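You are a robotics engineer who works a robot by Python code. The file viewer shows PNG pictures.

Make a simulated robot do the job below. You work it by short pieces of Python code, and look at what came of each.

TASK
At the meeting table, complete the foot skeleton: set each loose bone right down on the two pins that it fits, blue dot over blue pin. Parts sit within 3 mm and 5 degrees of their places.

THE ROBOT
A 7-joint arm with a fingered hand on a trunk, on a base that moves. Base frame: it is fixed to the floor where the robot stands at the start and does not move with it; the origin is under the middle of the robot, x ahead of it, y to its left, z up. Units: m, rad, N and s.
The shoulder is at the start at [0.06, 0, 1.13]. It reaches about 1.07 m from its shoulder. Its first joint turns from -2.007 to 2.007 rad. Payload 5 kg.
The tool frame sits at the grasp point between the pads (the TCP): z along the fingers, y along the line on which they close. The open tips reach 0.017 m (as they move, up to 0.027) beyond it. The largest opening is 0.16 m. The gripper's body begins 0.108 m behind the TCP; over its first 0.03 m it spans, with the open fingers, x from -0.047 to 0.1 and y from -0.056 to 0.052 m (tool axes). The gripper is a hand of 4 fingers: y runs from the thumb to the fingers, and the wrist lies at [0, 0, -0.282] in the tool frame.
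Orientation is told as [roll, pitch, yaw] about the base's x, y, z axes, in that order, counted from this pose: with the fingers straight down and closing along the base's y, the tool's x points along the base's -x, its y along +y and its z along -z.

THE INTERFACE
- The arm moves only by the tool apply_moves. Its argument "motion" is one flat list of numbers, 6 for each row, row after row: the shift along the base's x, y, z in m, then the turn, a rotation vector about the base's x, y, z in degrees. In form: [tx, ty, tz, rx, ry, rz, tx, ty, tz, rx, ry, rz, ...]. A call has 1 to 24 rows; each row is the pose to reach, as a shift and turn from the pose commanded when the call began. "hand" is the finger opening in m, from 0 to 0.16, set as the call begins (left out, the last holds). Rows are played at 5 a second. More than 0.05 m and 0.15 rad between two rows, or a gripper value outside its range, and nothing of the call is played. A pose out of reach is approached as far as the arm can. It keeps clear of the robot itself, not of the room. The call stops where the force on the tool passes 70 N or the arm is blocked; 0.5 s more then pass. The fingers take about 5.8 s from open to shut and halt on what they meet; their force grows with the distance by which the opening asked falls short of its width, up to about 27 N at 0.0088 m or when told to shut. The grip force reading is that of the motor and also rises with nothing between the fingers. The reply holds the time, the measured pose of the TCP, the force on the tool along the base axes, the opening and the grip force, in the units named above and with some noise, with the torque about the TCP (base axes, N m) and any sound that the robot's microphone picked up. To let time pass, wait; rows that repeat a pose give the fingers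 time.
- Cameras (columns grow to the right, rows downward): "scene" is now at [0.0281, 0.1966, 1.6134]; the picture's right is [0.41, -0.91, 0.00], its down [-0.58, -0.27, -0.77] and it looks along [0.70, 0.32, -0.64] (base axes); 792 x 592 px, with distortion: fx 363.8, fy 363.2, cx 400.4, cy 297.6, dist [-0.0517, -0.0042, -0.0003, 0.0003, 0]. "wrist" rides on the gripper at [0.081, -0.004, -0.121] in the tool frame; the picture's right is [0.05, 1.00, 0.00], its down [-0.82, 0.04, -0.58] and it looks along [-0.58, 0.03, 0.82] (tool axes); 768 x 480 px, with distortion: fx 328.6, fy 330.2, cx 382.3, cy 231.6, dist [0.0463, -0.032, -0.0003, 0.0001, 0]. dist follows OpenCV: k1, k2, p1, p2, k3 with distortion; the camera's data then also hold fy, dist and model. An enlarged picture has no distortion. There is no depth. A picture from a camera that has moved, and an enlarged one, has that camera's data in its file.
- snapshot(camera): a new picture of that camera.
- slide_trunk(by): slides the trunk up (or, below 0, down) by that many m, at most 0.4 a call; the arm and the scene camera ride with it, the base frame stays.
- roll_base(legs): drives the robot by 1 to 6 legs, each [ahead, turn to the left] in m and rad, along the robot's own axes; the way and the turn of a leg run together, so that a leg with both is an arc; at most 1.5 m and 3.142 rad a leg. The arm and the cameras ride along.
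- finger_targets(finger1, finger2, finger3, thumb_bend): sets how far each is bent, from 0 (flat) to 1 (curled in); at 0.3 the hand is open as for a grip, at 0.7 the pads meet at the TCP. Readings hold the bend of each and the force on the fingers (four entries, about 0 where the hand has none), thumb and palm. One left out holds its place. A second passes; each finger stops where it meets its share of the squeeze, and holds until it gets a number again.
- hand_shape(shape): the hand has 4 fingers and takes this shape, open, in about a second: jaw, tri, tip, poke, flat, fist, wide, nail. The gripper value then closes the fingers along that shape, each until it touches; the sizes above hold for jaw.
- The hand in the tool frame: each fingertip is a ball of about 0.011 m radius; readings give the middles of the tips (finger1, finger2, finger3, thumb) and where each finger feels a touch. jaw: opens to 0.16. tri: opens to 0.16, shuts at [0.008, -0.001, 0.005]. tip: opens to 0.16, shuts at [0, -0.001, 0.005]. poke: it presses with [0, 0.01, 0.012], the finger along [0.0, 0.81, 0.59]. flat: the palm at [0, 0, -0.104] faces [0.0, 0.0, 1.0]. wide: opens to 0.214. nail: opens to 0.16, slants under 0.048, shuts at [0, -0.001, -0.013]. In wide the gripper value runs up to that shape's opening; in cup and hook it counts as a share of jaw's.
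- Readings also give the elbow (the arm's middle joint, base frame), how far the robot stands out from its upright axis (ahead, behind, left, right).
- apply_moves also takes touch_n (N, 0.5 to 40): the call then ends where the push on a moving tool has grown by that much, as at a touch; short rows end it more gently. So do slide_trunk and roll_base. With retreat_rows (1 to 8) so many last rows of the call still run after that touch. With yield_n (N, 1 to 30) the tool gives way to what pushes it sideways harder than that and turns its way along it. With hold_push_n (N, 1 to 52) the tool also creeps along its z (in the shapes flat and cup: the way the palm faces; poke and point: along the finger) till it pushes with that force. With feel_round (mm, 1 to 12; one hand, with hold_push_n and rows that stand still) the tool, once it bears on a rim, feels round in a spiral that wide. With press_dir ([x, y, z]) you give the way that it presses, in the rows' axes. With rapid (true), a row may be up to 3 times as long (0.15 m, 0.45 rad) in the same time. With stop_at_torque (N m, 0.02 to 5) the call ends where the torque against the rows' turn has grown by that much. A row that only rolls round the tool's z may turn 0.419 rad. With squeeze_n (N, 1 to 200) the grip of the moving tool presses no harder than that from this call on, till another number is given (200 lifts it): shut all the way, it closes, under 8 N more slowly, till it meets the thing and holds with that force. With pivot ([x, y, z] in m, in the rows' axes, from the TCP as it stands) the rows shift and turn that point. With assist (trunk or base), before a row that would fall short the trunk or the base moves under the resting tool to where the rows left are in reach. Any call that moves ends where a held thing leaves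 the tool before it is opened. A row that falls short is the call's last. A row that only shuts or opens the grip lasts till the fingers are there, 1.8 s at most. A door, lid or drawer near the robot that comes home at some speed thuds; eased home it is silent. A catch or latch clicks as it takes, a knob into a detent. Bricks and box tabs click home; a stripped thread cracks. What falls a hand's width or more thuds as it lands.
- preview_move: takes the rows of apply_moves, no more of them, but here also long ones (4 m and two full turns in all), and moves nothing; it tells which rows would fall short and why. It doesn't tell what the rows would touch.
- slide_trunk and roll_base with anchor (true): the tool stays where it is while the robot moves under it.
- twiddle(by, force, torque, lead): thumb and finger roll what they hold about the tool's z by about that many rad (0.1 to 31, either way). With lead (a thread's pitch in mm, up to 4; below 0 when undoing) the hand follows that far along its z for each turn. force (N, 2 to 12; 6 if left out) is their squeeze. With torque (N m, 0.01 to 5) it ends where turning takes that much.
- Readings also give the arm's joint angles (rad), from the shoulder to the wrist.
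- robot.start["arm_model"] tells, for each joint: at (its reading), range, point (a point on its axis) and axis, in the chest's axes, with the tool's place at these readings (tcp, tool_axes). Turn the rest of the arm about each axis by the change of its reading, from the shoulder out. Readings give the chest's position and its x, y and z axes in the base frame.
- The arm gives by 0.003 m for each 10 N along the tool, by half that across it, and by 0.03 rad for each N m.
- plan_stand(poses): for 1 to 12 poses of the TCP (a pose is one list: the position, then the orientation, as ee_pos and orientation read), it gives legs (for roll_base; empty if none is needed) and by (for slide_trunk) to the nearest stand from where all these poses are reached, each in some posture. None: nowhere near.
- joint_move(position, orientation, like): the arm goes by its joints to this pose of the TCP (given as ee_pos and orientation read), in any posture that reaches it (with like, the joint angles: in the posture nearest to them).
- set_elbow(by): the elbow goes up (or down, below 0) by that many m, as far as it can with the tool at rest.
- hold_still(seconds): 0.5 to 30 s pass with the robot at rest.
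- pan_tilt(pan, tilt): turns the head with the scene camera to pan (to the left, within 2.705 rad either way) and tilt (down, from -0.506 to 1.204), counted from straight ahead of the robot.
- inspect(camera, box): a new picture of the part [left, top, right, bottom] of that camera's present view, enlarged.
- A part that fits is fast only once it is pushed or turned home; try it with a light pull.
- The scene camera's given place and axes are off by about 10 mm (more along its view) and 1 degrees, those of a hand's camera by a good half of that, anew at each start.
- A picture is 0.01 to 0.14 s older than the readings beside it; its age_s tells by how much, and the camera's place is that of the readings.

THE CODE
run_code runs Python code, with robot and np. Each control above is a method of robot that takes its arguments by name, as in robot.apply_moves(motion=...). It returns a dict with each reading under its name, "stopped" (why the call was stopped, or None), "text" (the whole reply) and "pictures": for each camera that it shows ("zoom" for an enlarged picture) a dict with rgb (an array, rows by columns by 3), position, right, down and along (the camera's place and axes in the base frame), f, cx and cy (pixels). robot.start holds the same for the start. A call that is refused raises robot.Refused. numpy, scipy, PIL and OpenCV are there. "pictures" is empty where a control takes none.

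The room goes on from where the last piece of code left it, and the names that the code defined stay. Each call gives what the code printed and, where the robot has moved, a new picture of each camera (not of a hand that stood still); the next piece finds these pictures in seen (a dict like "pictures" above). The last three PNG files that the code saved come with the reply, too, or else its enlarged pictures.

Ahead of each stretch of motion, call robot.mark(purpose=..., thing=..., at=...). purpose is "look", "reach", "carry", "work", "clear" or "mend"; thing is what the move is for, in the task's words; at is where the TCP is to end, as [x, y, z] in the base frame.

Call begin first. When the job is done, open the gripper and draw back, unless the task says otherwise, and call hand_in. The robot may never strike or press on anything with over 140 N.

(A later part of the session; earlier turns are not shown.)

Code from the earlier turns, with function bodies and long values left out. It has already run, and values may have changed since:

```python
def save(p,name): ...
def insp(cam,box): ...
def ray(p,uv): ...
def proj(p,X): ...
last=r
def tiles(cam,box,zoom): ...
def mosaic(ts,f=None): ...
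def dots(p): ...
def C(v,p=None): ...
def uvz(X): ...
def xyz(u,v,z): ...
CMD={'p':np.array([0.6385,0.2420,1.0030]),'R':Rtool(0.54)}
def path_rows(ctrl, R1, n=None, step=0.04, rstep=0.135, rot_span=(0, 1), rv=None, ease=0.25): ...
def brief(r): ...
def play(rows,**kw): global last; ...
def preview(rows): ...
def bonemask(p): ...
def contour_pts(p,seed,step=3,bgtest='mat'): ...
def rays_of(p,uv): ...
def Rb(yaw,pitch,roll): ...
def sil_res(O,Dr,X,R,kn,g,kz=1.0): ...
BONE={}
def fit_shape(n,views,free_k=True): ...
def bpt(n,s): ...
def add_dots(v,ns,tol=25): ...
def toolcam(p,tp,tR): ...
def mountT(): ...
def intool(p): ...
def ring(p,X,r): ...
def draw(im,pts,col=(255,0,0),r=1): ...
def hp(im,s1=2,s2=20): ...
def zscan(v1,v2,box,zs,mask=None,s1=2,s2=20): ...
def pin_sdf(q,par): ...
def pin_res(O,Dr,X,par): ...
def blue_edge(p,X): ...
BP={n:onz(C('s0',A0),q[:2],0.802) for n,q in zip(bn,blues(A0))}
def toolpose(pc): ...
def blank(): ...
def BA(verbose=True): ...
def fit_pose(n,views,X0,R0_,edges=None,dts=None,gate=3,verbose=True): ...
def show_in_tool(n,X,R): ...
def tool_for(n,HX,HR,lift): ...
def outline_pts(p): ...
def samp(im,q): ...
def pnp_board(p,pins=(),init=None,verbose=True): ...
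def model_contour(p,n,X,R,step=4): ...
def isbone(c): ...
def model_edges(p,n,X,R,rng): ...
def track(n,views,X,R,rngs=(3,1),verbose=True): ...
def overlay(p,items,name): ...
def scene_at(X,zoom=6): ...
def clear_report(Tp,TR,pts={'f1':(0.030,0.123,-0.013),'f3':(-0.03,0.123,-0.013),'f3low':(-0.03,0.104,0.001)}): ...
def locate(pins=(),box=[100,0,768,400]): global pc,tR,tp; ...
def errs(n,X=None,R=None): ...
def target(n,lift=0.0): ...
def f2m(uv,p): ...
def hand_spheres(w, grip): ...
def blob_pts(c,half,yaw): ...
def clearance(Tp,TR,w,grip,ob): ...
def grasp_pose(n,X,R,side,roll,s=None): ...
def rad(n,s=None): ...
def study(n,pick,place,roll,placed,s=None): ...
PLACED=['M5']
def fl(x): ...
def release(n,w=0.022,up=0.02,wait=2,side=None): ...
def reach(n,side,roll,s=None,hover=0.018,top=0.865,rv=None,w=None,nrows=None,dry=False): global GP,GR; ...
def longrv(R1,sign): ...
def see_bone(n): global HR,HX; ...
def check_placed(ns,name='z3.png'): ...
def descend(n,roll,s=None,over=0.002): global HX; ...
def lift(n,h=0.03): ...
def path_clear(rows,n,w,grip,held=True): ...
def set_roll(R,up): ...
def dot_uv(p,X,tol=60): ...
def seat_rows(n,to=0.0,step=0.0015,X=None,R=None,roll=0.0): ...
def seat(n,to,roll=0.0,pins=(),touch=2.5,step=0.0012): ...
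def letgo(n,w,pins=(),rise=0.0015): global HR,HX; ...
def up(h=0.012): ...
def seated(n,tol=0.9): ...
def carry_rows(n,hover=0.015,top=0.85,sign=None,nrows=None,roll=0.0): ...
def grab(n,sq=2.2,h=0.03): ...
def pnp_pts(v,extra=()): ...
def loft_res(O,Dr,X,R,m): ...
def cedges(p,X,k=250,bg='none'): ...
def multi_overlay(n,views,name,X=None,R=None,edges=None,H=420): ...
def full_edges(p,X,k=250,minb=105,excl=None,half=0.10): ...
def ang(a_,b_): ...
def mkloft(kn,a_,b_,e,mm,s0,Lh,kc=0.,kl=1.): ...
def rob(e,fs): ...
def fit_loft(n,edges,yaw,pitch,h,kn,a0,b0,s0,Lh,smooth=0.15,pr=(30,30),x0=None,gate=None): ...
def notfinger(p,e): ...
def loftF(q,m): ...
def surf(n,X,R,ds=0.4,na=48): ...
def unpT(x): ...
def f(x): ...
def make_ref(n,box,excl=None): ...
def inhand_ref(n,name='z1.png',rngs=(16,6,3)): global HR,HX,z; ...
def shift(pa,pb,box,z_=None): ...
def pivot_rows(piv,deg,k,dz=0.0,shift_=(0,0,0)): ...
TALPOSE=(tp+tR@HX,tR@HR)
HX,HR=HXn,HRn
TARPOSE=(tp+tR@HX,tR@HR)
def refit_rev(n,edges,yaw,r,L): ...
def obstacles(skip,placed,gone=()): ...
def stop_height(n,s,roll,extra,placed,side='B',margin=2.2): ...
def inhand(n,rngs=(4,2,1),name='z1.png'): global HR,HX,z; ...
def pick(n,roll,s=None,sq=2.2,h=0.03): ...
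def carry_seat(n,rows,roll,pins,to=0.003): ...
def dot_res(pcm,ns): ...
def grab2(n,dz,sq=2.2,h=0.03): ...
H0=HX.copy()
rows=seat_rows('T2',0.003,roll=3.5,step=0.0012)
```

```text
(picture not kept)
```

```python
for s in (16,19,22,25,28,31,34,38,45): print(s, round(rad('T1',s),2), stop_height('T1',s,5,3.5,PLACED), stop_height('T1',s,3,3.5,PLACED))
rows=reach('T1','A',5,s=24,top=0.87,hover=0.022,rv=+1,dry=True); print(len(rows)); print(np.round(rows,3)); preview(rows); path_clear(rows,'T1',34,False)
```

```text
16 7.46 {'thumb': (0.0, 'M1'), 'finger': (4.0, 'T2'), 'spare': (4.0, 'T4')} {'thumb': (0.0, 'M1'), 'finger': (6.0, 'T2'), 'spare': (9.0, 'T4')}
19 7.48 {'thumb': (0.0, 'M1'), 'finger': (3.5, 'T2'), 'spare': (4.5, 'T4')} {'thumb': (0.0, 'M1'), 'finger': (5.5, 'T2'), 'spare': (9.0, 'T4')}
22 7.85 {'thumb': (0.0, 'M1'), 'finger': (2.0, 'T2'), 'spare': (4.5, 'T4')} {'thumb': (0.0, 'M1'), 'finger': (4.5, 'T2'), 'spare': (9.0, 'T4')}
25 8.55 {'thumb': (0.0, 'M1'), 'finger': (0.5, 'T2'), 'spare': (4.0, 'T4')} {'thumb': (0.0, 'M1'), 'finger': (2.5, 'T2'), 'spare': (8.5, 'T4')}
28 9.58 {'finger': (0.0, 'T2'), 'thumb': (0.0, 'M1'), 'spare': (2.5, 'T4')} {'thumb': (0.0, 'M1'), 'finger': (1.5, 'T2'), 'spare': (7.5, 'T4')}
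31 10.57 {'thumb': (0.0, 'M1'), 'finger': (1.0, 'T2'), 'spare': (2.0, 'T4')} {'thumb': (0.0, 'M1'), 'finger': (3.0, 'T2'), 'spare': (6.5, 'T4')}
34 10.87 {'thumb': (0.0, 'M1'), 'finger': (2.0, 'T2'), 'spare': (3.0, 'T4')} {'thumb': (0.0, 'M1'), 'finger': (4.5, 'T2'), 'spare': (7.5, 'T4')}
38 10.01 {'thumb': (0.0, 'T2'), 'finger': (2.5, 'T2'), 'spare': (3.0, 'T4')} {'thumb': (0.0, 'T2'), 'finger': (4.5, 'T2'), 'spare': (8.0, 'T4')}
45 7.96 {'finger': (0.0, 'T2'), 'thumb': (0.0, 'T2'), 'spare': (2.5, 'T4')} {'thumb': (0.0, 'T2'), 'finger': (2.5, 'T2'), 'spare': (7.5, 'T4')}
24
[[  0.     -0.      0.001   0.028   0.024   2.187]
 [  0.     -0.      0.004   0.112   0.098   8.733]
 [  0.     -0.001   0.009   0.219   0.192  17.13 ]
 [  0.001  -0.002   0.015   0.326   0.286  25.527]
 [  0.004  -0.005   0.023   0.433   0.38   33.924]
 [  0.008  -0.01    0.03    0.541   0.474  42.321]
 [  0.015  -0.019   0.036   0.648   0.568  50.718]
 [  0.023  -0.029   0.04    0.755   0.662  59.115]
 [  0.031  -0.04    0.041   0.862   0.756  67.512]
 [  0.04   -0.05    0.042   0.97    0.85   75.909]
 [  0.049  -0.061   0.042   1.077   0.944  84.306]
 [  0.057  -0.072   0.042   1.184   1.038  92.703]
 [  0.066  -0.082   0.041   1.291   1.132 101.1  ]
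 [  0.074  -0.093   0.039   1.399   1.226 109.497]
 [  0.082  -0.103   0.036   1.506   1.32  117.894]
 [  0.09   -0.113   0.03    1.613   1.414 126.291]
 [  0.096  -0.121   0.02    1.72    1.508 134.688]
 [  0.1    -0.125   0.01    1.828   1.602 143.085]
 [  0.102  -0.128  -0.      1.935   1.696 151.482]
 [  0.103  -0.129  -0.009   2.042   1.789 159.879]
 [  0.103  -0.129  -0.015   2.149   1.883 168.276]
 [  0.103  -0.13   -0.02    2.257   1.977 176.673]
 [  0.103  -0.13   -0.023   2.34    2.051 183.219]
 [  0.103  -0.13   -0.024   2.368   2.075 185.405]]
every row is in reach
fingertips at the last pose, as now bent (base frame): [[0.723, 0.404, 0.823], [0.66, 0.317, 0.813], [0.761, 0.358, 0.826], [0.628, 0.292, 0.812]]
path clearance [19.2, 21.6, 26.2, 31.2, 37.3, 43.4, 48.6, 51.6, 51.9, 53.0, 55.7, 58.9, 61.7, 67.1, 74.8, 82.6, 89.5, 95.6, 99, 99, 99, 99, 99, 99]
at 251 s; pictures: scene, wrist
```

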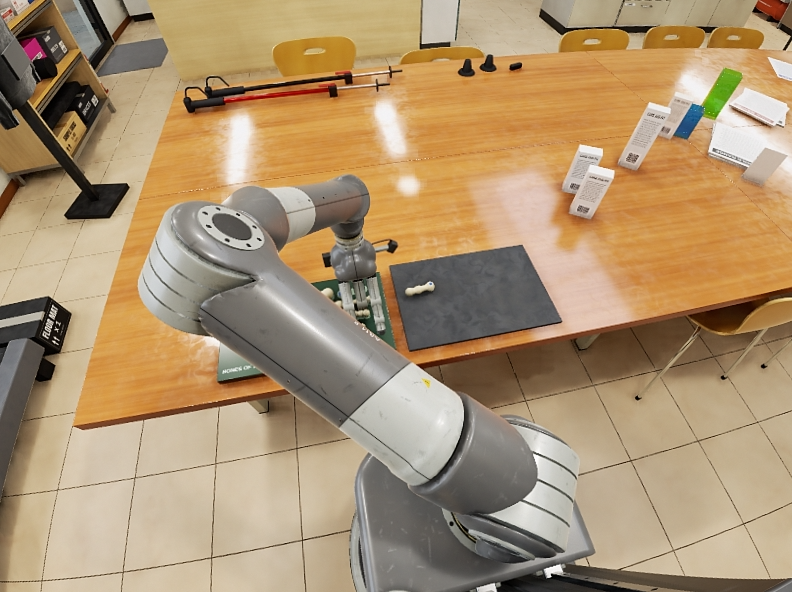

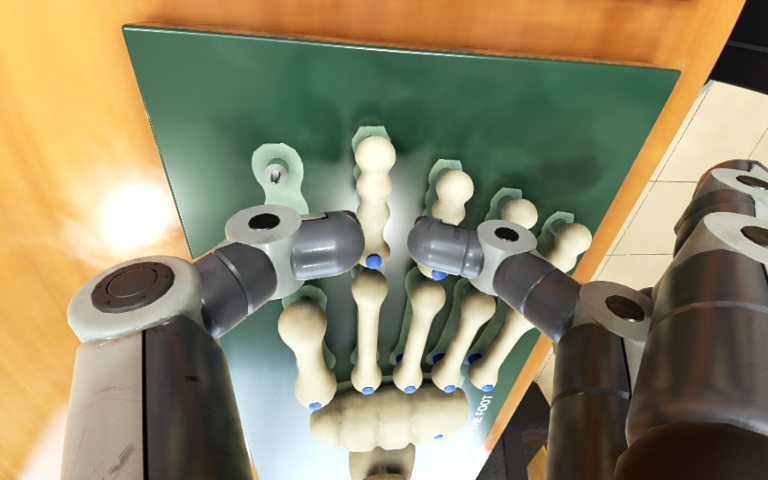

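```python
r=reach('T1','A',5.5,s=25,top=0.87,hover=0.022,rv=+1,w=0.032); see_bone('T1')
```

```text
stopped: None | t 256.0 | uvz [0.0699 0.7122 0.7993] [0.097, -0.005, -0.91] | F [0.2, -0.9, 0.2] T [0.04, 0.01, -0.03] | w 0.0326 gf 0.0 [0.0, 0.0, 0.0, 0.1, 0.0, 0.1]
   tips [[0.0299, 0.1243, -0.0146], [-0.0005, 0.0273, -0.0122], [-0.0302, 0.1234, -0.0143], [0.0003, -0.0286, -0.0152]] bend [0.01, 0.67, 0.02, 0.52] q [-0.014, 0.672, -0.098, 1.977, 0.065, 0.468, -0.464]
    {"joints allow a turn about the tool's z of": [4.538, -3.316]}
 in tool: blue end [-25.   -3.1  11.6] com [ 3.5 -3.1 11.6] axis [ 1.    -0.     0.001] up [ 0.001  0.115 -0.993]
 fit T1 pts 361 / 370 dots 1 med 0.032 dot res [-0.01 -0.25  0.  ]
 in tool: blue end [-24.5  -2.5  10.5] com [ 3.9 -2.5 10.3] axis [ 1.    -0.001 -0.005] up [-0.005  0.098 -0.995]
at 256 s; pictures: scene, wrist, z1.png
```

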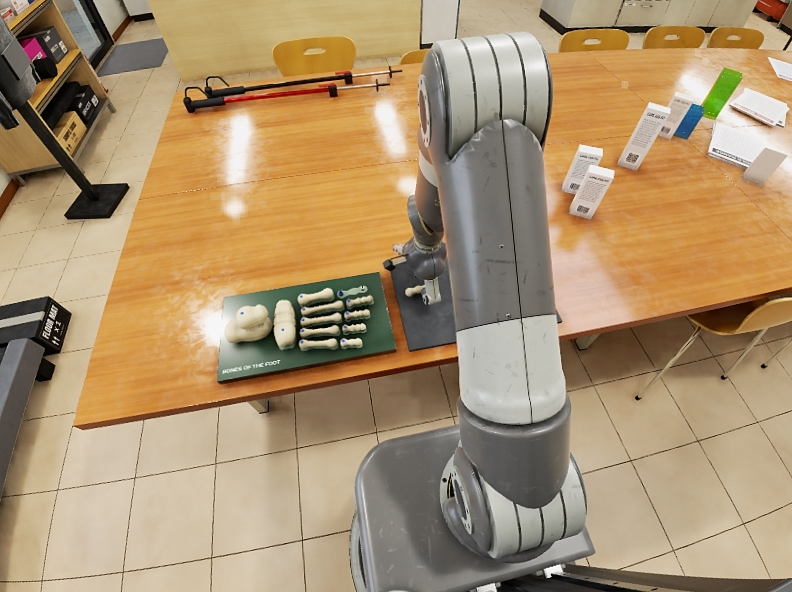

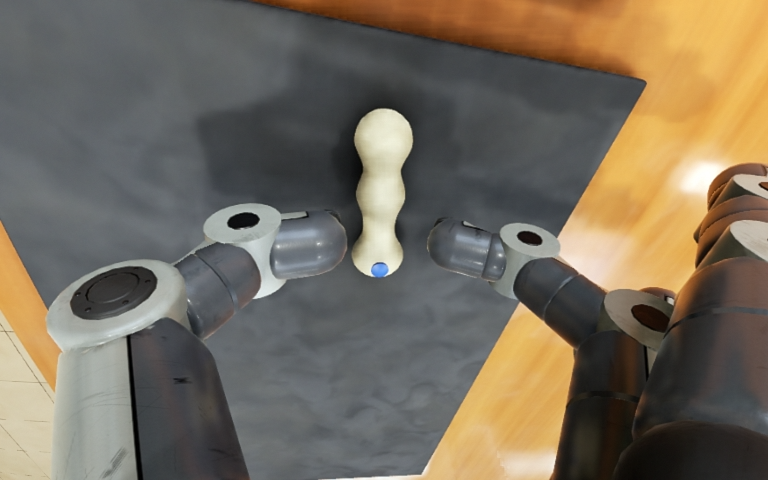

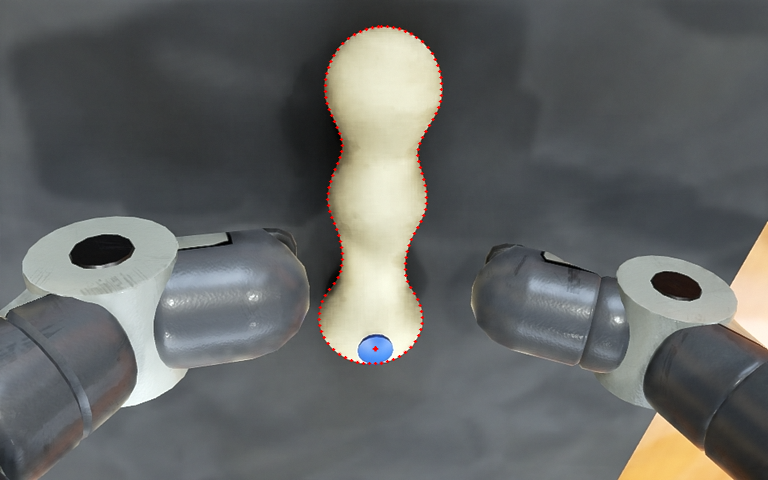

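```python
ok=pick('T1',5.5,26,sq=2.4); print(ok)
if ok:
    rows=carry_rows('T1',top=0.872,hover=0.018,roll=3.5,sign=-1); print(len(rows)); print(np.round(rows,3)); preview(rows); path_clear(rows,'T1',last['gripper_width']*1000,True)
```

```text
!! stopped; planned end [0.0667 0.7121 0.7781]
stopped: stopped in row 9: the force on the tool changed by as much as was asked; the commanded pose now lies on the row's line, as far along as the tool got | t 258.3 | uvz [0.0673 0.7129 0.7789] [0.094, -0.004, -0.915] | F [0.1, -0.3, 0.4] T [-0.03, 0.03, 0.0] | w 0.0325 gf 0.1 [0.0, 0.0, 0.1, 0.1, 1.4, 0.0]
   tips [[0.0299, 0.1243, -0.0146], [-0.0005, 0.0273, -0.0122], [-0.0302, 0.1234, -0.0143], [0.0003, -0.0286, -0.0152]] bend [0.01, 0.67, 0.02, 0.52] q [-0.009, 0.716, -0.087, 1.969, 0.082, 0.429, -0.454]
    {'touch': [None, None, None, [0.0004, -0.0303, -0.0021]], "joints allow a turn about the tool's z of": [4.538, -3.491], 'stopped in row 9': "the force on the tool changed by as much as was asked; the commanded pose now lies on the row's line, as far along as the tool got"}
 fit T1 pts 366 / 392 dots 1 med 0.031 dot res [-0.01 -0.3   0.01]
 in tool: blue end [-26.4  -1.   -9.1] com [ 2.1 -1.1 -9.2] axis [ 1.    -0.005 -0.002] up [-0.002  0.1   -0.995]
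depth short by mm 1.07
stopped: None | t 260.4 | uvz [0.0673 0.7129 0.7787] [0.095, -0.004, -0.915] | F [-0.2, 0.4, 0.0] T [-0.02, 0.01, 0.0] | w 0.0118 gf 2.6 [0.0, 1.7, 0.0, 0.0, 1.7, 0.0]
   tips [[0.0302, 0.118, -0.0088], [0.0001, 0.0146, -0.0117], [-0.0298, 0.1129, -0.0048], [-0.0002, -0.0208, -0.014]] bend [0.07, 0.73, 0.12, 0.56] q [-0.009, 0.716, -0.087, 1.969, 0.084, 0.428, -0.452]
    {'mean force': [-0.07, -0.15, 0.76], 'touch': [None, [-0.0002, 0.0065, -0.0089], None, [0.0002, -0.0096, -0.0101]], "joints allow a turn about the tool's z of": [4.538, -3.491]}
 fit T1 pts 287 / 354 dots 1 med 0.039 dot res [-0.01 -0.28  0.  ]
 in tool: blue end [-26.4  -1.3  -9.4] com [ 2.1 -1.4 -9.6] axis [ 1.    -0.004 -0.005] up [-0.004  0.098 -0.995]
stopped: None | t 261.6 | uvz [0.0678 0.7128 0.8096] [0.095, -0.004, -0.915] | F [-0.5, -0.7, -0.2] T [0.01, -0.01, 0.0] | w 0.0118 gf 2.1 [0.0, 1.5, 0.0, 0.0, 1.6, 0.0]
   tips [[0.0302, 0.118, -0.0088], [0.0001, 0.0146, -0.0117], [-0.0298, 0.1129, -0.0048], [-0.0002, -0.0208, -0.014]] bend [0.06, 0.73, 0.12, 0.56] q [-0.019, 0.649, -0.101, 1.981, 0.056, 0.49, -0.459]
    {'touch': [None, [0.0006, 0.0056, -0.0092], None, [-0.0001, -0.009, -0.0091]], "joints allow a turn about the tool's z of": [4.538, -3.316]}
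 fit T1 pts 305 / 364 dots 1 med 0.043 dot res [-0.01 -0.3   0.  ]
 in tool: blue end [-26.4  -1.3  -9.4] com [ 2.  -1.4 -9.4] axis [ 1.    -0.004  0.002] up [ 0.002  0.108 -0.994]
True
24
[[  -0.       0.       0.001   -0.062   -0.049   -2.148]
 [  -0.       0.       0.004   -0.248   -0.197   -8.577]
 [  -0.       0.       0.01    -0.486   -0.387  -16.824]
 [  -0.001    0.001    0.017   -0.724   -0.577  -25.071]
 [  -0.001    0.003    0.026   -0.962   -0.767  -33.318]
 [  -0.003    0.007    0.037   -1.2     -0.956  -41.566]
 [  -0.007    0.015    0.048   -1.438   -1.146  -49.813]
 [  -0.012    0.027    0.055   -1.676   -1.336  -58.06 ]
 [  -0.019    0.041    0.058   -1.914   -1.526  -66.307]
 [  -0.025    0.055    0.059   -2.152   -1.715  -74.554]
 [  -0.032    0.069    0.06    -2.39    -1.905  -82.801]
 [  -0.038    0.083    0.06    -2.629   -2.095  -91.049]
 [  -0.044    0.097    0.061   -2.867   -2.284  -99.296]
 [  -0.051    0.11     0.061   -3.105   -2.474 -107.543]
 [  -0.057    0.124    0.061   -3.343   -2.664 -115.79 ]
 [  -0.064    0.138    0.059   -3.581   -2.854 -124.037]
 [  -0.069    0.151    0.052   -3.819   -3.043 -132.284]
 [  -0.073    0.159    0.042   -4.057   -3.233 -140.531]
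 [  -0.075    0.163    0.031   -4.295   -3.423 -148.779]
 [  -0.076    0.165    0.022   -4.533   -3.613 -157.026]
 [  -0.076    0.166    0.014   -4.771   -3.802 -165.273]
 [  -0.076    0.166    0.009   -5.009   -3.992 -173.52 ]
 [  -0.076    0.166    0.006   -5.195   -4.14  -179.949]
 [  -0.076    0.166    0.005   -5.257   -4.189 -182.097]]
every row is in reach
fingertips at the last pose, as now bent (base frame): [[0.493, 0.384, 0.844], [0.559, 0.468, 0.829], [0.462, 0.435, 0.84], [0.587, 0.489, 0.825]]
path clearance [99, 99, 99, 99, 99, 99, 95.8, 87.5, 78.0, 70.1, 65.8, 64.5, 63.2, 64.5, 67.5, 65.8, 59.4, 50.4, 40.3, 32.0, 25.8, 21.5, 18.2, 17.1]
at 262 s; pictures: scene, wrist, z1.png
```

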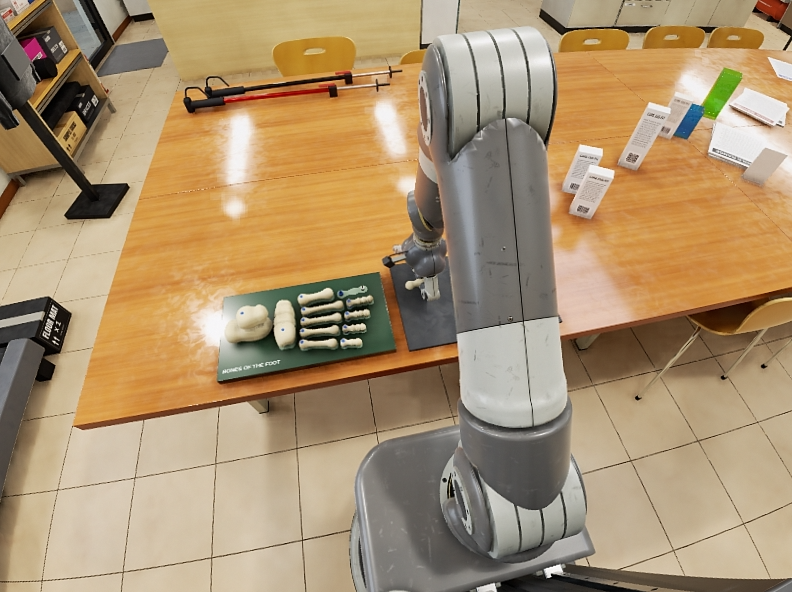

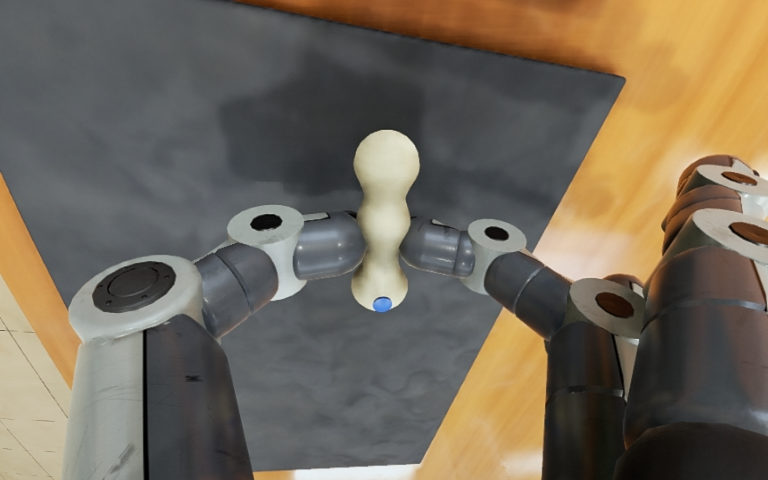

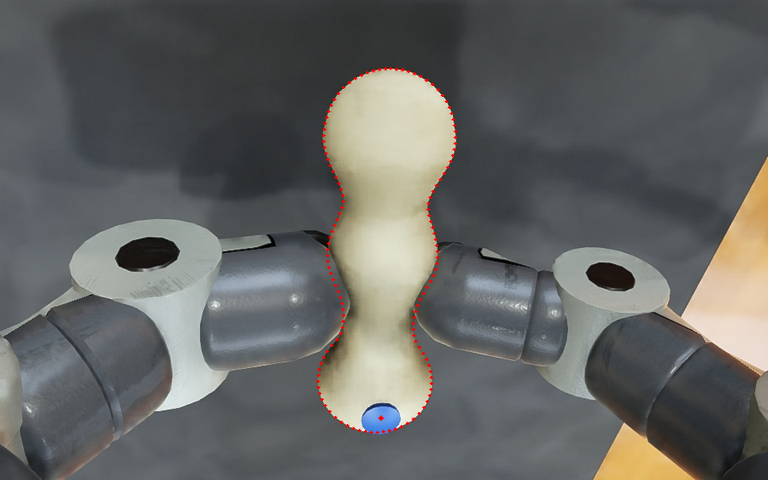

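```python
H0=HX.copy(); r=play(rows); inhand('T1'); locate([]); e=errs('T1'); print((HX-H0)*1000)
rows=seat_rows('T1',0.003,roll=3,step=0.0012); path_clear(rows,'T1',last['gripper_width']*1000,True)
```

```text
stopped: None | t 266.7 | uvz [-0.1148  0.7327  0.8138] [0.173, 0.002, 2.197] | F [0.7, 0.6, -0.8] T [-0.01, 0.02, -0.02] | w 0.0104 gf 2.3 [0.0, 1.7, 0.1, 0.0, 1.6, 0.0]
   tips [[0.0302, 0.118, -0.0088], [0.0001, 0.0146, -0.0117], [-0.0298, 0.1129, -0.0048], [0.0003, -0.0207, -0.0131]] bend [0.06, 0.73, 0.12, 0.57] q [-0.888, 1.126, -0.967, 1.567, 0.555, 1.405, 2.306]
    {'touch': [None, [0.0, 0.0063, -0.0086], None, [0.0, -0.0096, -0.0082]], "joints allow a turn about the tool's z of": [1.222, -6.283]}
 fit T1 pts 284 / 353 dots 1 med 0.044 dot res [-0.01 -0.22  0.  ]
 in tool: blue end [-26.5  -1.2  -8.7] com [ 2.  -1.3 -8.5] axis [ 1.    -0.003  0.004] up [ 0.004  0.061 -0.998]
 pnp: edges 90 pins [] dots 6 med 0.062 dx [-0.2   1.48 -0.1 ] dr [-0.0015 -0.001  -0.0014]
 tool [-0.1155  0.7332  0.8132] [0.1716 0.0046 2.1942] true-cmd [ 0.6  1.  -2.7] [-0.003   0.0001  0.0008]
 hole err mm: blue [-0.03 -1.38 14.53] silver [-0.03 -1.4  14.52] rot deg [-6.3  0.  -0. ]
[-0.0782  0.0833  0.7835]
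path clearance [15.6, 11.3, 10.2, 9.1, 8.0, 6.9, 5.8, 4.8, 3.8, 2.7]
at 267 s; pictures: scene, wrist, z1.png
```

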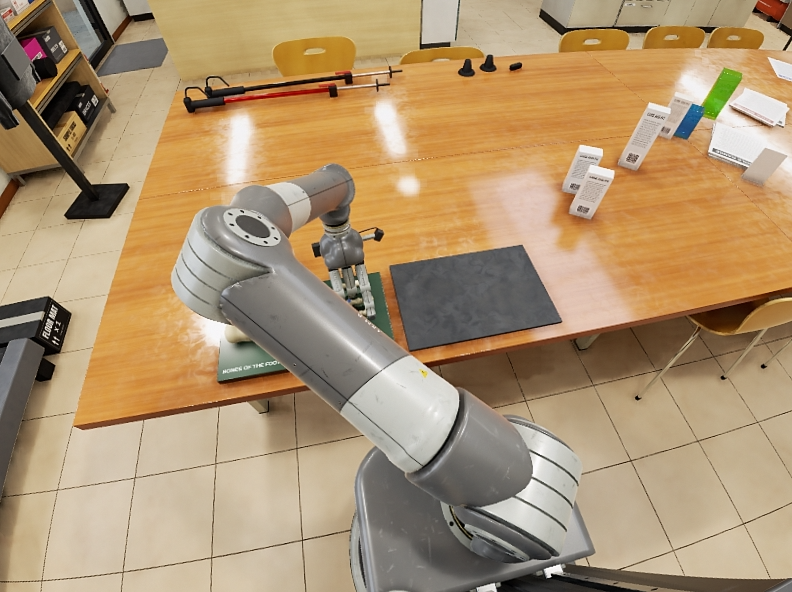

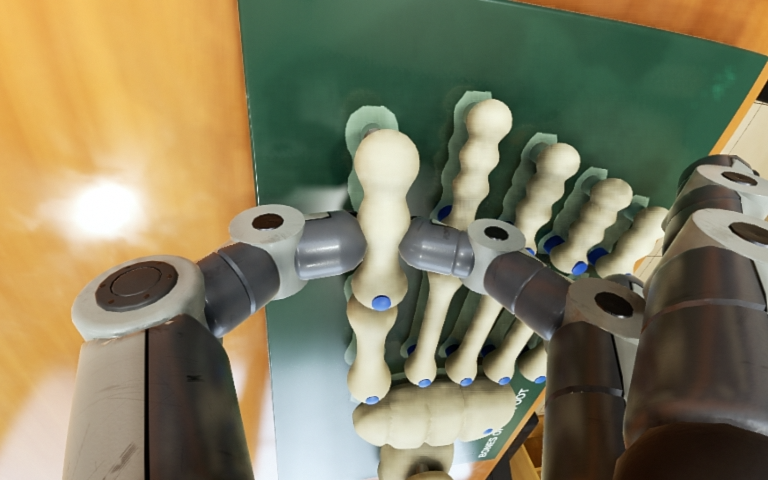

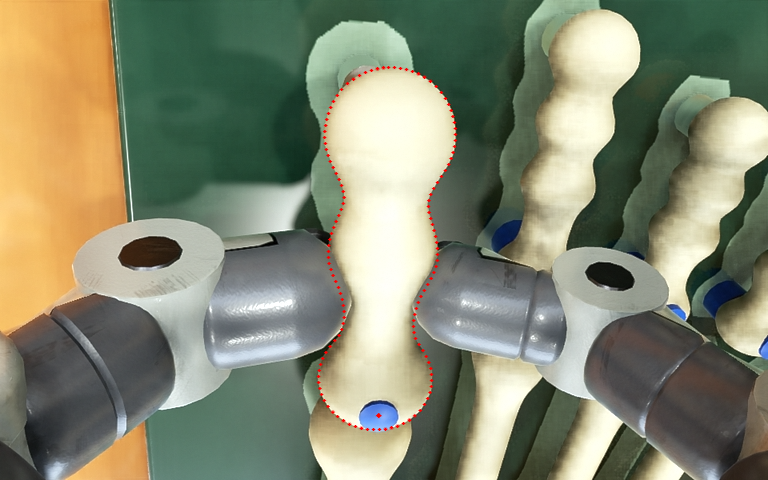

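```python
r=seat('T1',0.003,roll=3.3,pins=[])
```

```text
path clearance [15.8, 11.8, 10.7, 9.6, 8.5, 7.4, 6.4, 5.3, 4.3, 3.2]
stopped: None | t 268.9 | uvz [-0.1137  0.7329  0.804 ] [0.118, 0.001, 2.195] | F [0.4, 0.4, 0.7] T [-0.06, 0.09, -0.03] | w 0.0103 gf 2.5 [0.0, 1.6, 0.7, 0.1, 1.7, 0.0]
   tips [[0.0302, 0.118, -0.0088], [0.0001, 0.0146, -0.0117], [-0.0299, 0.1136, -0.0061], [0.0003, -0.0207, -0.0131]] bend [0.06, 0.73, 0.12, 0.57] q [-0.913, 1.122, -0.969, 1.621, 0.637, 1.314, 2.302]
    {'touch': [None, [-0.0003, 0.0063, -0.0099], [-0.0319, 0.1117, 0.002], [0.0001, -0.0108, -0.0088]], "joints allow a turn about the tool's z of": [1.222, -6.283]}
 fit T1 pts 285 / 361 dots 1 med 0.047 dot res [-0.01 -0.23  0.  ]
 in tool: blue end [-26.5  -1.2  -8.6] com [ 2.  -1.3 -8.6] axis [ 1.    -0.003  0.002] up [ 0.002  0.06  -0.998]
 pnp: edges 55 pins [] dots 4 med 0.048 dx [-0.25  1.43 -0.16] dr [ 0.0014 -0.     -0.0012]
 tool [-0.1156  0.7342  0.8031] [0.1172 0.001  2.1941] true-cmd [ 0.3  0.9 -1.1] [0.0004 0.0011 0.0007]
 hole err mm: blue [ 0.02 -0.35  4.64] silver [ 0.02 -0.34  4.56] rot deg [-3.3  0.1  0. ]
at 269 s; pictures: scene, wrist, z1.png
```

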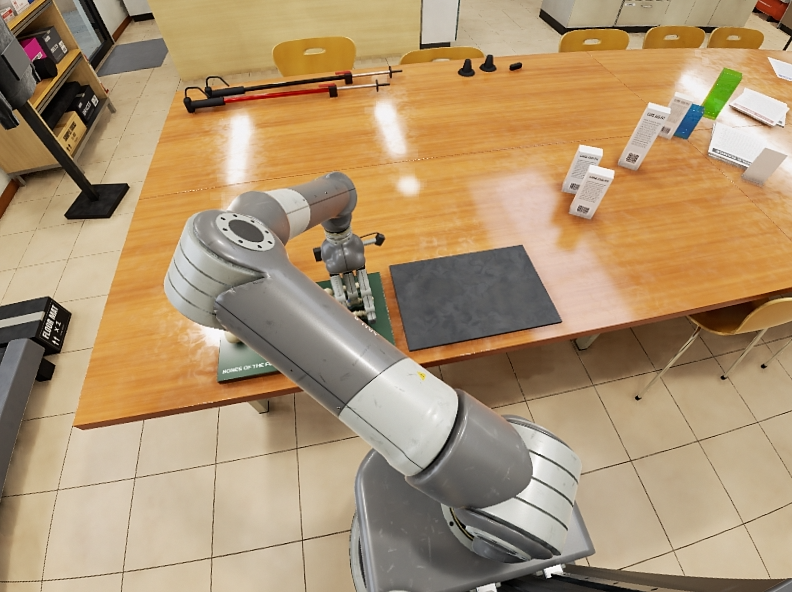

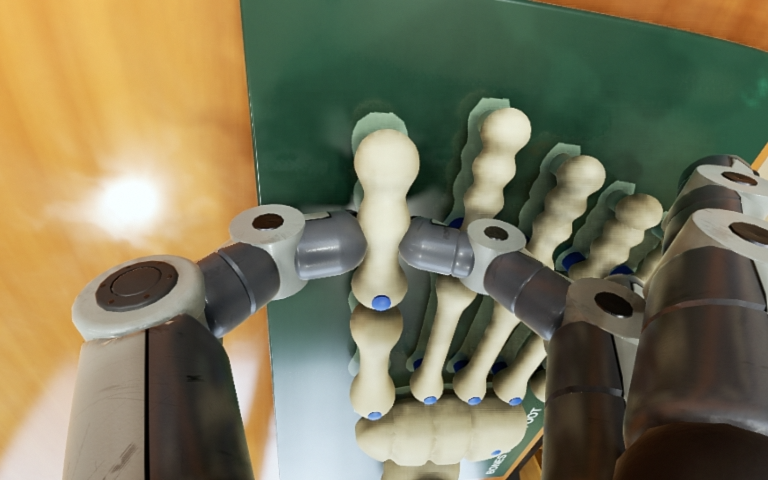

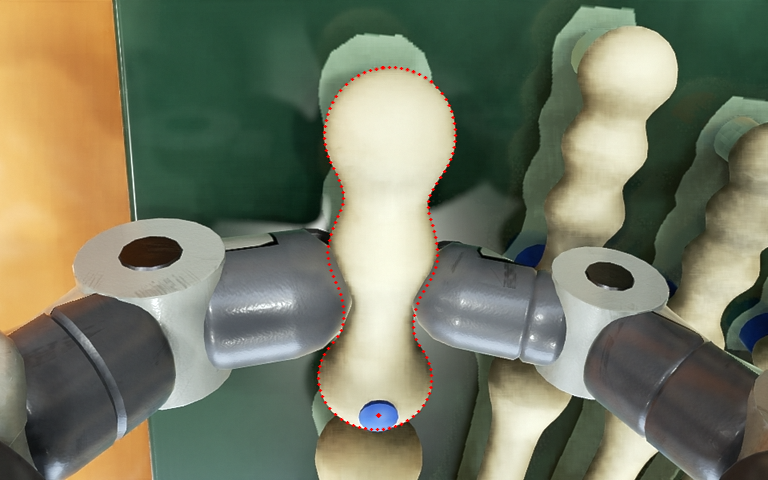

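```python
r=letgo('T1',0.023,[],rise=0.002); print(seated('T1',1.3))
```

```text
stopped: None | t 270.6 | uvz [-0.1161  0.7333  0.8057] [0.118, 0.001, 2.197] | F [0.9, -0.2, -0.2] T [0.03, -0.02, 0.0] | w 0.0223 gf 0.1 [0.0, 0.0, 0.0, 0.0, 0.1, 0.0]
   tips [[0.0295, 0.1239, -0.0154], [-0.0004, 0.0217, -0.0108], [-0.0293, 0.1244, -0.0156], [0.0001, -0.0249, -0.0128]] bend [0.02, 0.7, 0.02, 0.55] q [-0.913, 1.121, -0.97, 1.623, 0.637, 1.312, 2.302]
    {"joints allow a turn about the tool's z of": [1.222, -6.283]}
 pnp: edges 68 pins [] dots 5 med 0.075 dx [-0.02  2.69  0.95] dr [-0.0007 -0.0009  0.0002]
 tool [-0.1154  0.7341  0.8045] [0.115  0.0018 2.1939] true-cmd [ 0.4  0.6 -1.8] [ 0.001  -0.0011  0.0005]
 fit T1 pts 330 / 372 dots 1 med 0.049 dot res [-0.01 -0.24  0.  ]
 in tool: blue end [-26.9  -2.3  -2.4] com [ 1.5 -1.9 -2.2] axis [1.    0.013 0.006] up [ 0.004  0.124 -0.992]
 hole err mm: blue [-0.18  0.51 -0.39] silver [-0.19 -0.48 -0.52] rot deg [ 0.6  0.1 -1. ]
True
at 271 s; pictures: scene, wrist, z1.png
```

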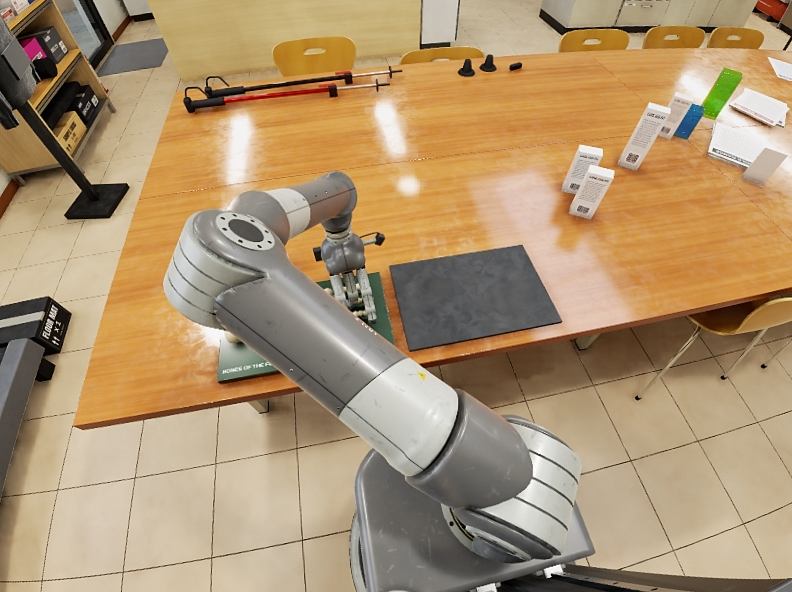

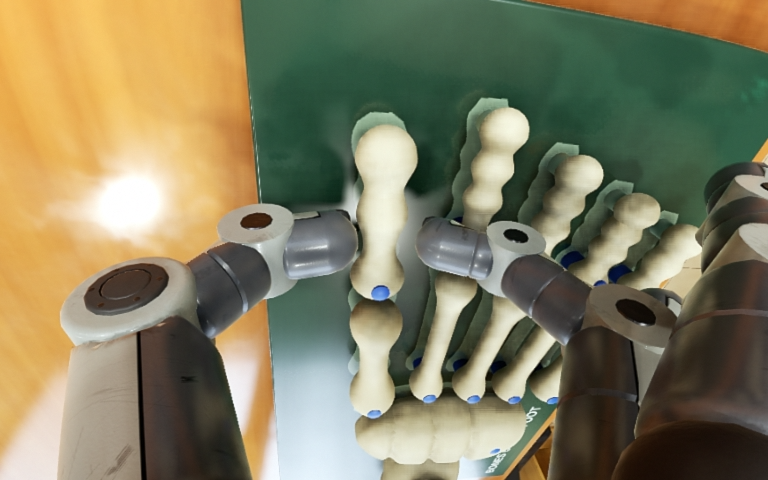

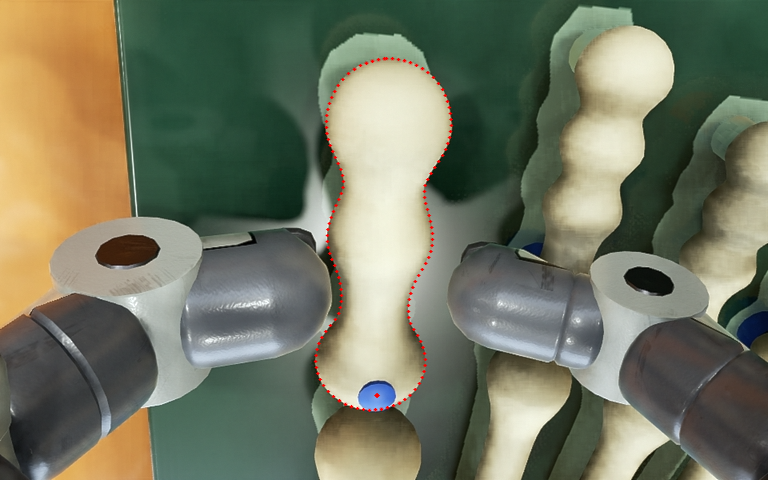

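```python
PLACED.append('T1')
END=xyz(0.19,0.64,0.94)
robot.mark(purpose='clear',thing='completed foot skeleton',at=fl(END))
up(0.028)
p0=CMD['p']; Rend=CMD['R']
rows=path_rows([[p0[0],p0[1],0.90],[(p0[0]+END[0])/2,(p0[1]+END[1])/2,0.935],END],Rend,ease=0.3)
print(len(rows)); print(np.round(rows,3)); preview(rows); path_clear(rows,'T1',40,False)
```

```text
stopped: None | t 271.4 | uvz [-0.115   0.7332  0.8332] [0.115, 0.0, 2.194] | F [-0.3, 0.2, 0.4] T [-0.02, -0.02, 0.02] | w 0.0223 gf 0.0 [0.1, 0.0, 0.0, 0.1, 0.1, 0.0]
   tips [[0.0295, 0.1239, -0.0154], [-0.0004, 0.0217, -0.0108], [-0.0293, 0.1244, -0.0156], [0.0003, -0.0241, -0.014]] bend [0.02, 0.7, 0.02, 0.55] q [-0.925, 1.075, -0.997, 1.628, 0.586, 1.351, 2.302]
    {"joints allow a turn about the tool's z of": [1.222, -6.283]}
14
[[ 0.    -0.     0.004  0.     0.     0.   ]
 [ 0.    -0.002  0.018  0.     0.     0.   ]
 [ 0.002 -0.009  0.039  0.     0.     0.   ]
 [ 0.007 -0.028  0.062  0.     0.     0.   ]
 [ 0.015 -0.061  0.079  0.     0.     0.   ]
 [ 0.024 -0.096  0.087  0.     0.     0.   ]
 [ 0.033 -0.132  0.093  0.     0.     0.   ]
 [ 0.042 -0.168  0.097  0.     0.     0.   ]
 [ 0.051 -0.204  0.1    0.     0.     0.   ]
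 [ 0.06  -0.24   0.103  0.     0.     0.   ]
 [ 0.067 -0.271  0.104  0.     0.     0.   ]
 [ 0.073 -0.292  0.105  0.     0.     0.   ]
 [ 0.076 -0.305  0.106  0.     0.     0.   ]
 [ 0.077 -0.31   0.106  0.     0.     0.   ]]
every row is in reach
fingertips at the last pose, as now bent (base frame): [[0.566, 0.071, 0.968], [0.63, 0.154, 0.952], [0.531, 0.12, 0.968], [0.667, 0.181, 0.949]]
path clearance [32.6, 45.6, 66.2, 89.2, 99, 99, 99, 99, 99, 99, 99, 99, 99, 99]
at 271 s; pictures: scene, wrist
```

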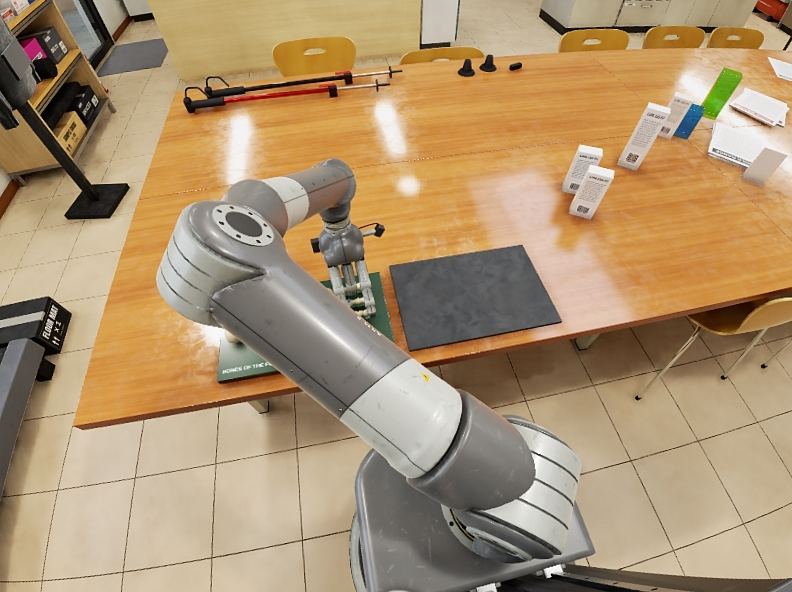

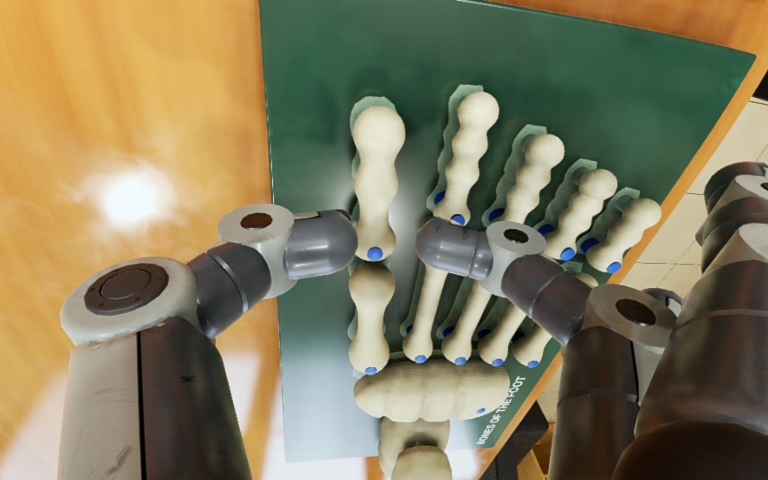

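```python
WV=pnp_board(mosaic(tiles('wrist',[230,0,768,480],3))); dot_res(WV,['M1','M2','M3','M4','M5','T1','T2','T3','T4','T5'])
r=play(rows,hand=0.08)
blank()
```

```text
pnp: edges 106 pins [] dots 8 med 0.059 dx [ 1.32  1.55 -0.49] dr [ 0.0001 -0.0013 -0.0031]
M1 [ 0.13 -0.47] [ 421.7961 1139.7301]
M2 [-0.31 -0.16] [ 571.0076 1104.8311]
M3 [0.33 0.13] [ 690.6814 1109.3136]
M4 [0.36 0.05] [ 801.7784 1113.3892]
M5 [0.43 0.22] [ 906.4365 1117.4622]
T1 [-0.39  0.01] [434.0905 790.8107]
  dot skipped, area ratio 0.55
T2 None None
T3 None None
T4 [ 0.68 -0.56] [1010.2159  790.7773]
T5 [ 0.81 -0.32] [1146.1427  830.0492]
stopped: None | t 274.5 | uvz [0.1919 0.641  0.9387] [0.119, 0.0, 2.197] | F [0.5, 0.1, 0.8] T [0.02, 0.0, 0.0] | w 0.0799 gf 0.2 [0.0, 0.0, 0.1, 0.0, 0.1, 0.0]
   tips [[0.0295, 0.1239, -0.0154], [0.0002, 0.0503, 0.0069], [-0.0293, 0.1244, -0.0156], [0.0001, -0.0524, 0.0045]] bend [0.02, 0.5, 0.02, 0.5] q [-0.567, 0.757, -1.147, 1.927, 0.351, 1.281, 1.801]
    {"joints allow a turn about the tool's z of": [2.443, -5.585]}
at 275 s; pictures: scene, wrist, n.png
```

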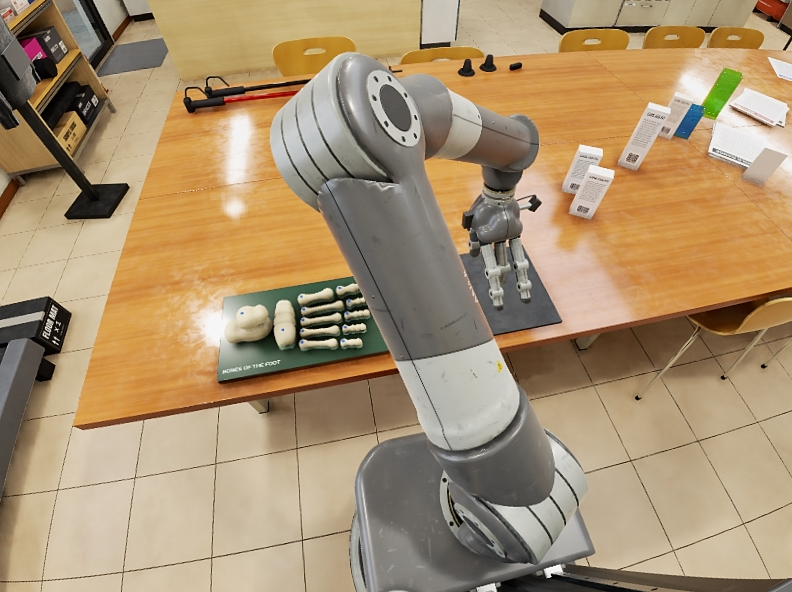

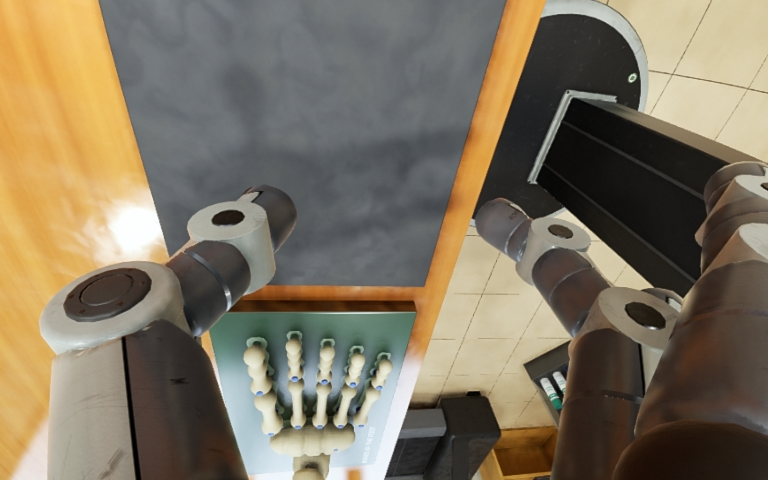

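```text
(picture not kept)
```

```python
check_placed(['M1','M2','M3','M4','M5','T3','T4','T5'],name='z3.png')
for n in ['T1','T2','T3','T4','T5','M1']:
    Xt,Rt=target(n); vs=[WV]+([scene_at(Xt+Rt[:,0]*0.03)] if n not in('T1','T2') else [])
    X,R=track(n,vs,Xt,Rt,rngs=(3,1,1),verbose=False); print(n,end=''); errs(n,X,R)
a=insp('scene',[215,265,385,392]); save(a,'f1.png')
b=insp('wrist',[200,315,440,465]); save(b,'f2.png')
c=insp('scene',[218,285,318,360]); save(c,'f3.png')
print(TALPOSE,TARPOSE)
```

```text
M1 across-view offset mm [0.1 0.2 0.1] [0.1 0.4 0.3]
M2 across-view offset mm [0.1 0.4 0.2] [-0.1  0.4  0.3]
M3 across-view offset mm [-0.1  0.   0. ] [-0.2  0.2  0.1]
M4 across-view offset mm [-0.3  0.   0.1] [-0.2  0.1  0.1]
M5 across-view offset mm [-0.2  0.2  0.1] [-0.3  0.2  0.1]
T3 across-view offset mm [0.4 0.3 0.2] [0.3 0.2 0.1]
T4 across-view offset mm [ 0.5 -0.1 -0.1] [0.5 0.  0. ]
T5 across-view offset mm [0.2 0.1 0. ] [0.2 0.1 0.1]
T1 hole err mm: blue [-0.2   0.46 -0.54] silver [-0.2  -0.5  -0.52] rot deg [ 0.3 -0.  -0.9]
  dot skipped, area ratio 0.55
  dot skipped, area ratio 0.55
  dot skipped, area ratio 0.55
T2 hole err mm: blue [-0.17 -0.52 -0.3 ] silver [-0.17 -0.58 -0.91] rot deg [ 0.   0.7 -0.1]
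T3 hole err mm: blue [ 0.28 -0.01  0.12] silver [ 0.28 -0.1   0.19] rot deg [-2.8 -0.1 -0.1]
T4 hole err mm: blue [ 0.48 -0.16  0.08] silver [0.48 0.08 0.13] rot deg [-0.  -0.1  0.3]
T5 hole err mm: blue [ 0.3  -0.12  0.29] silver [0.3  0.01 0.31] rot deg [-0.1 -0.   0.2]
M1 hole err mm: blue [0.2  0.03 0.37] silver [0.2  0.29 0.43] rot deg [ 0.2 -0.   0.2]
(array([0.3852, 0.6603, 0.8497]), array([[ 0.7152,  0.6989, -0.0009],
       [-0.6989,  0.7152, -0.0023],
       [-0.0009,  0.0023,  1.    ]])) (array([0.3955, 0.5721, 0.81  ]), array([[ 0.8578, -0.514 , -0.0029],
       [ 0.514 ,  0.8578, -0.0004],
       [ 0.0027, -0.0011,  1.    ]]))
at 275 s; pictures: f1.png, f2.png, f3.png
```

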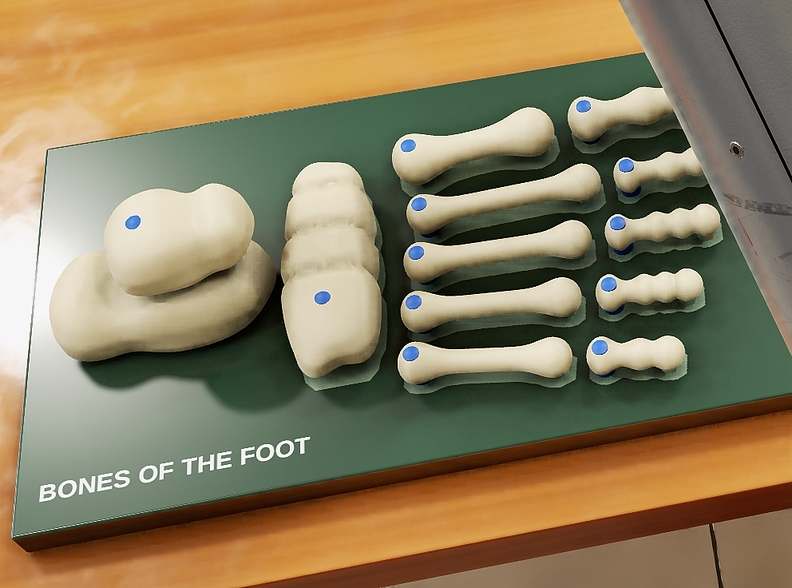

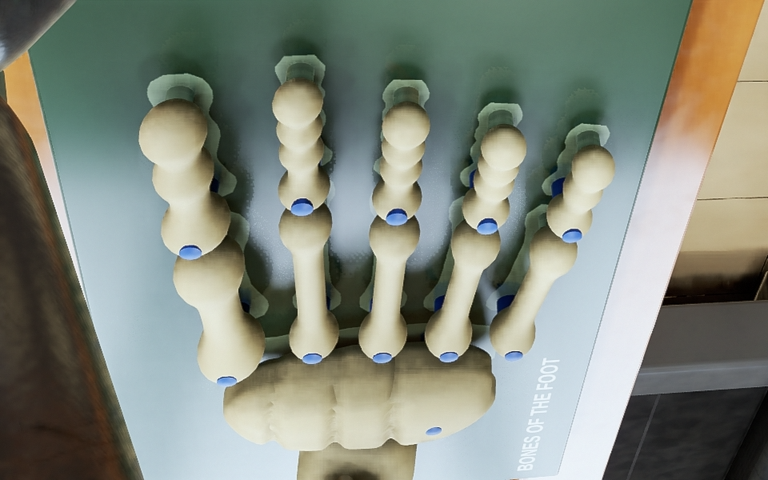

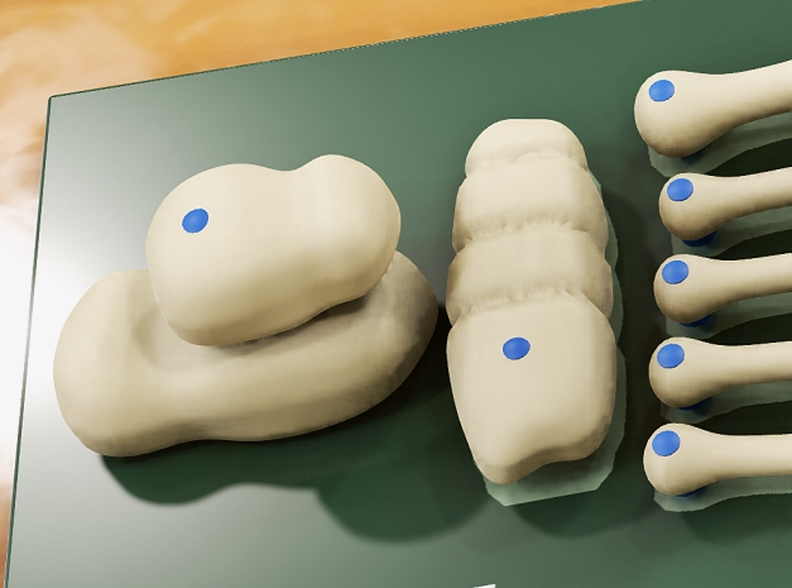

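```python
cs=C('s1',c); D=dots(cs); print(D.round(1))
for n,PO in (('TAL',TALPOSE),('TAR',TARPOSE)):
    print(n,'pose',uvz(PO[0]),'blue pin',uvz(BP[n]) if n in BP else None,'proj',proj(cs,PO[0]), {k:v for k,v in BONE.get(n,{}).items() if k in('h','hb')})
    i=np.argmin(np.linalg.norm(D[:,:2]-proj(cs,PO[0])[0],axis=1)); o,d=ray(cs,D[i,:2])
    if n in BP:
        t=((BP[n]-o)[:2]@d[:2])/(d[:2]@d[:2]); Q=o+t*d; print('  dot ray passes pin axis at',(np.linalg.norm((Q-BP[n])[:2])*1000).round(2),'mm, height',Q[2].round(4))
cs=scene_at(target('T3')[0]); dot_res(cs,['T1','T2','T3','T4','T5']); blank()
```

```text
[[661.   90.1 440. ]
 [679.6 189.1 462. ]
 [195.  220.3 502. ]
 [674.7 271.4 486. ]
 [515.8 347.7 465. ]
 [670.2 355.4 516. ]
 [665.5 442.8 550. ]]
TAL pose [-0.3676  0.6703  0.8497] blue pin [-0.3669  0.67    0.8274] proj [[222.2987 258.3131]] {'h': np.float64(20.89944250322371), 'hb': np.float64(0.014017773126829836)}
  dot ray passes pin axis at 0.66 mm, height 0.8723
TAR pose [-0.2867  0.6337  0.81  ] blue pin [-0.287   0.6335  0.7903] proj [[532.5396 378.1421]] {'h': np.float64(19.786005068613946), 'hb': 0.012}
  dot ray passes pin axis at 0.45 mm, height 0.8292
T1 [-0.14 -1.  ] [354.4198 129.5967]
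T2 [ 0.16 -0.16] [409.8447 206.7538]
T3 [ 0.02 -0.62] [398.723  281.3849]
T4 [0.37 0.2 ] [387.1395 360.5183]
T5 [0.32 0.04] [375.5316 442.1835]
at 275 s; pictures: n.png
```

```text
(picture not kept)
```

Request:
hand_in()

```text
Handed in.
```

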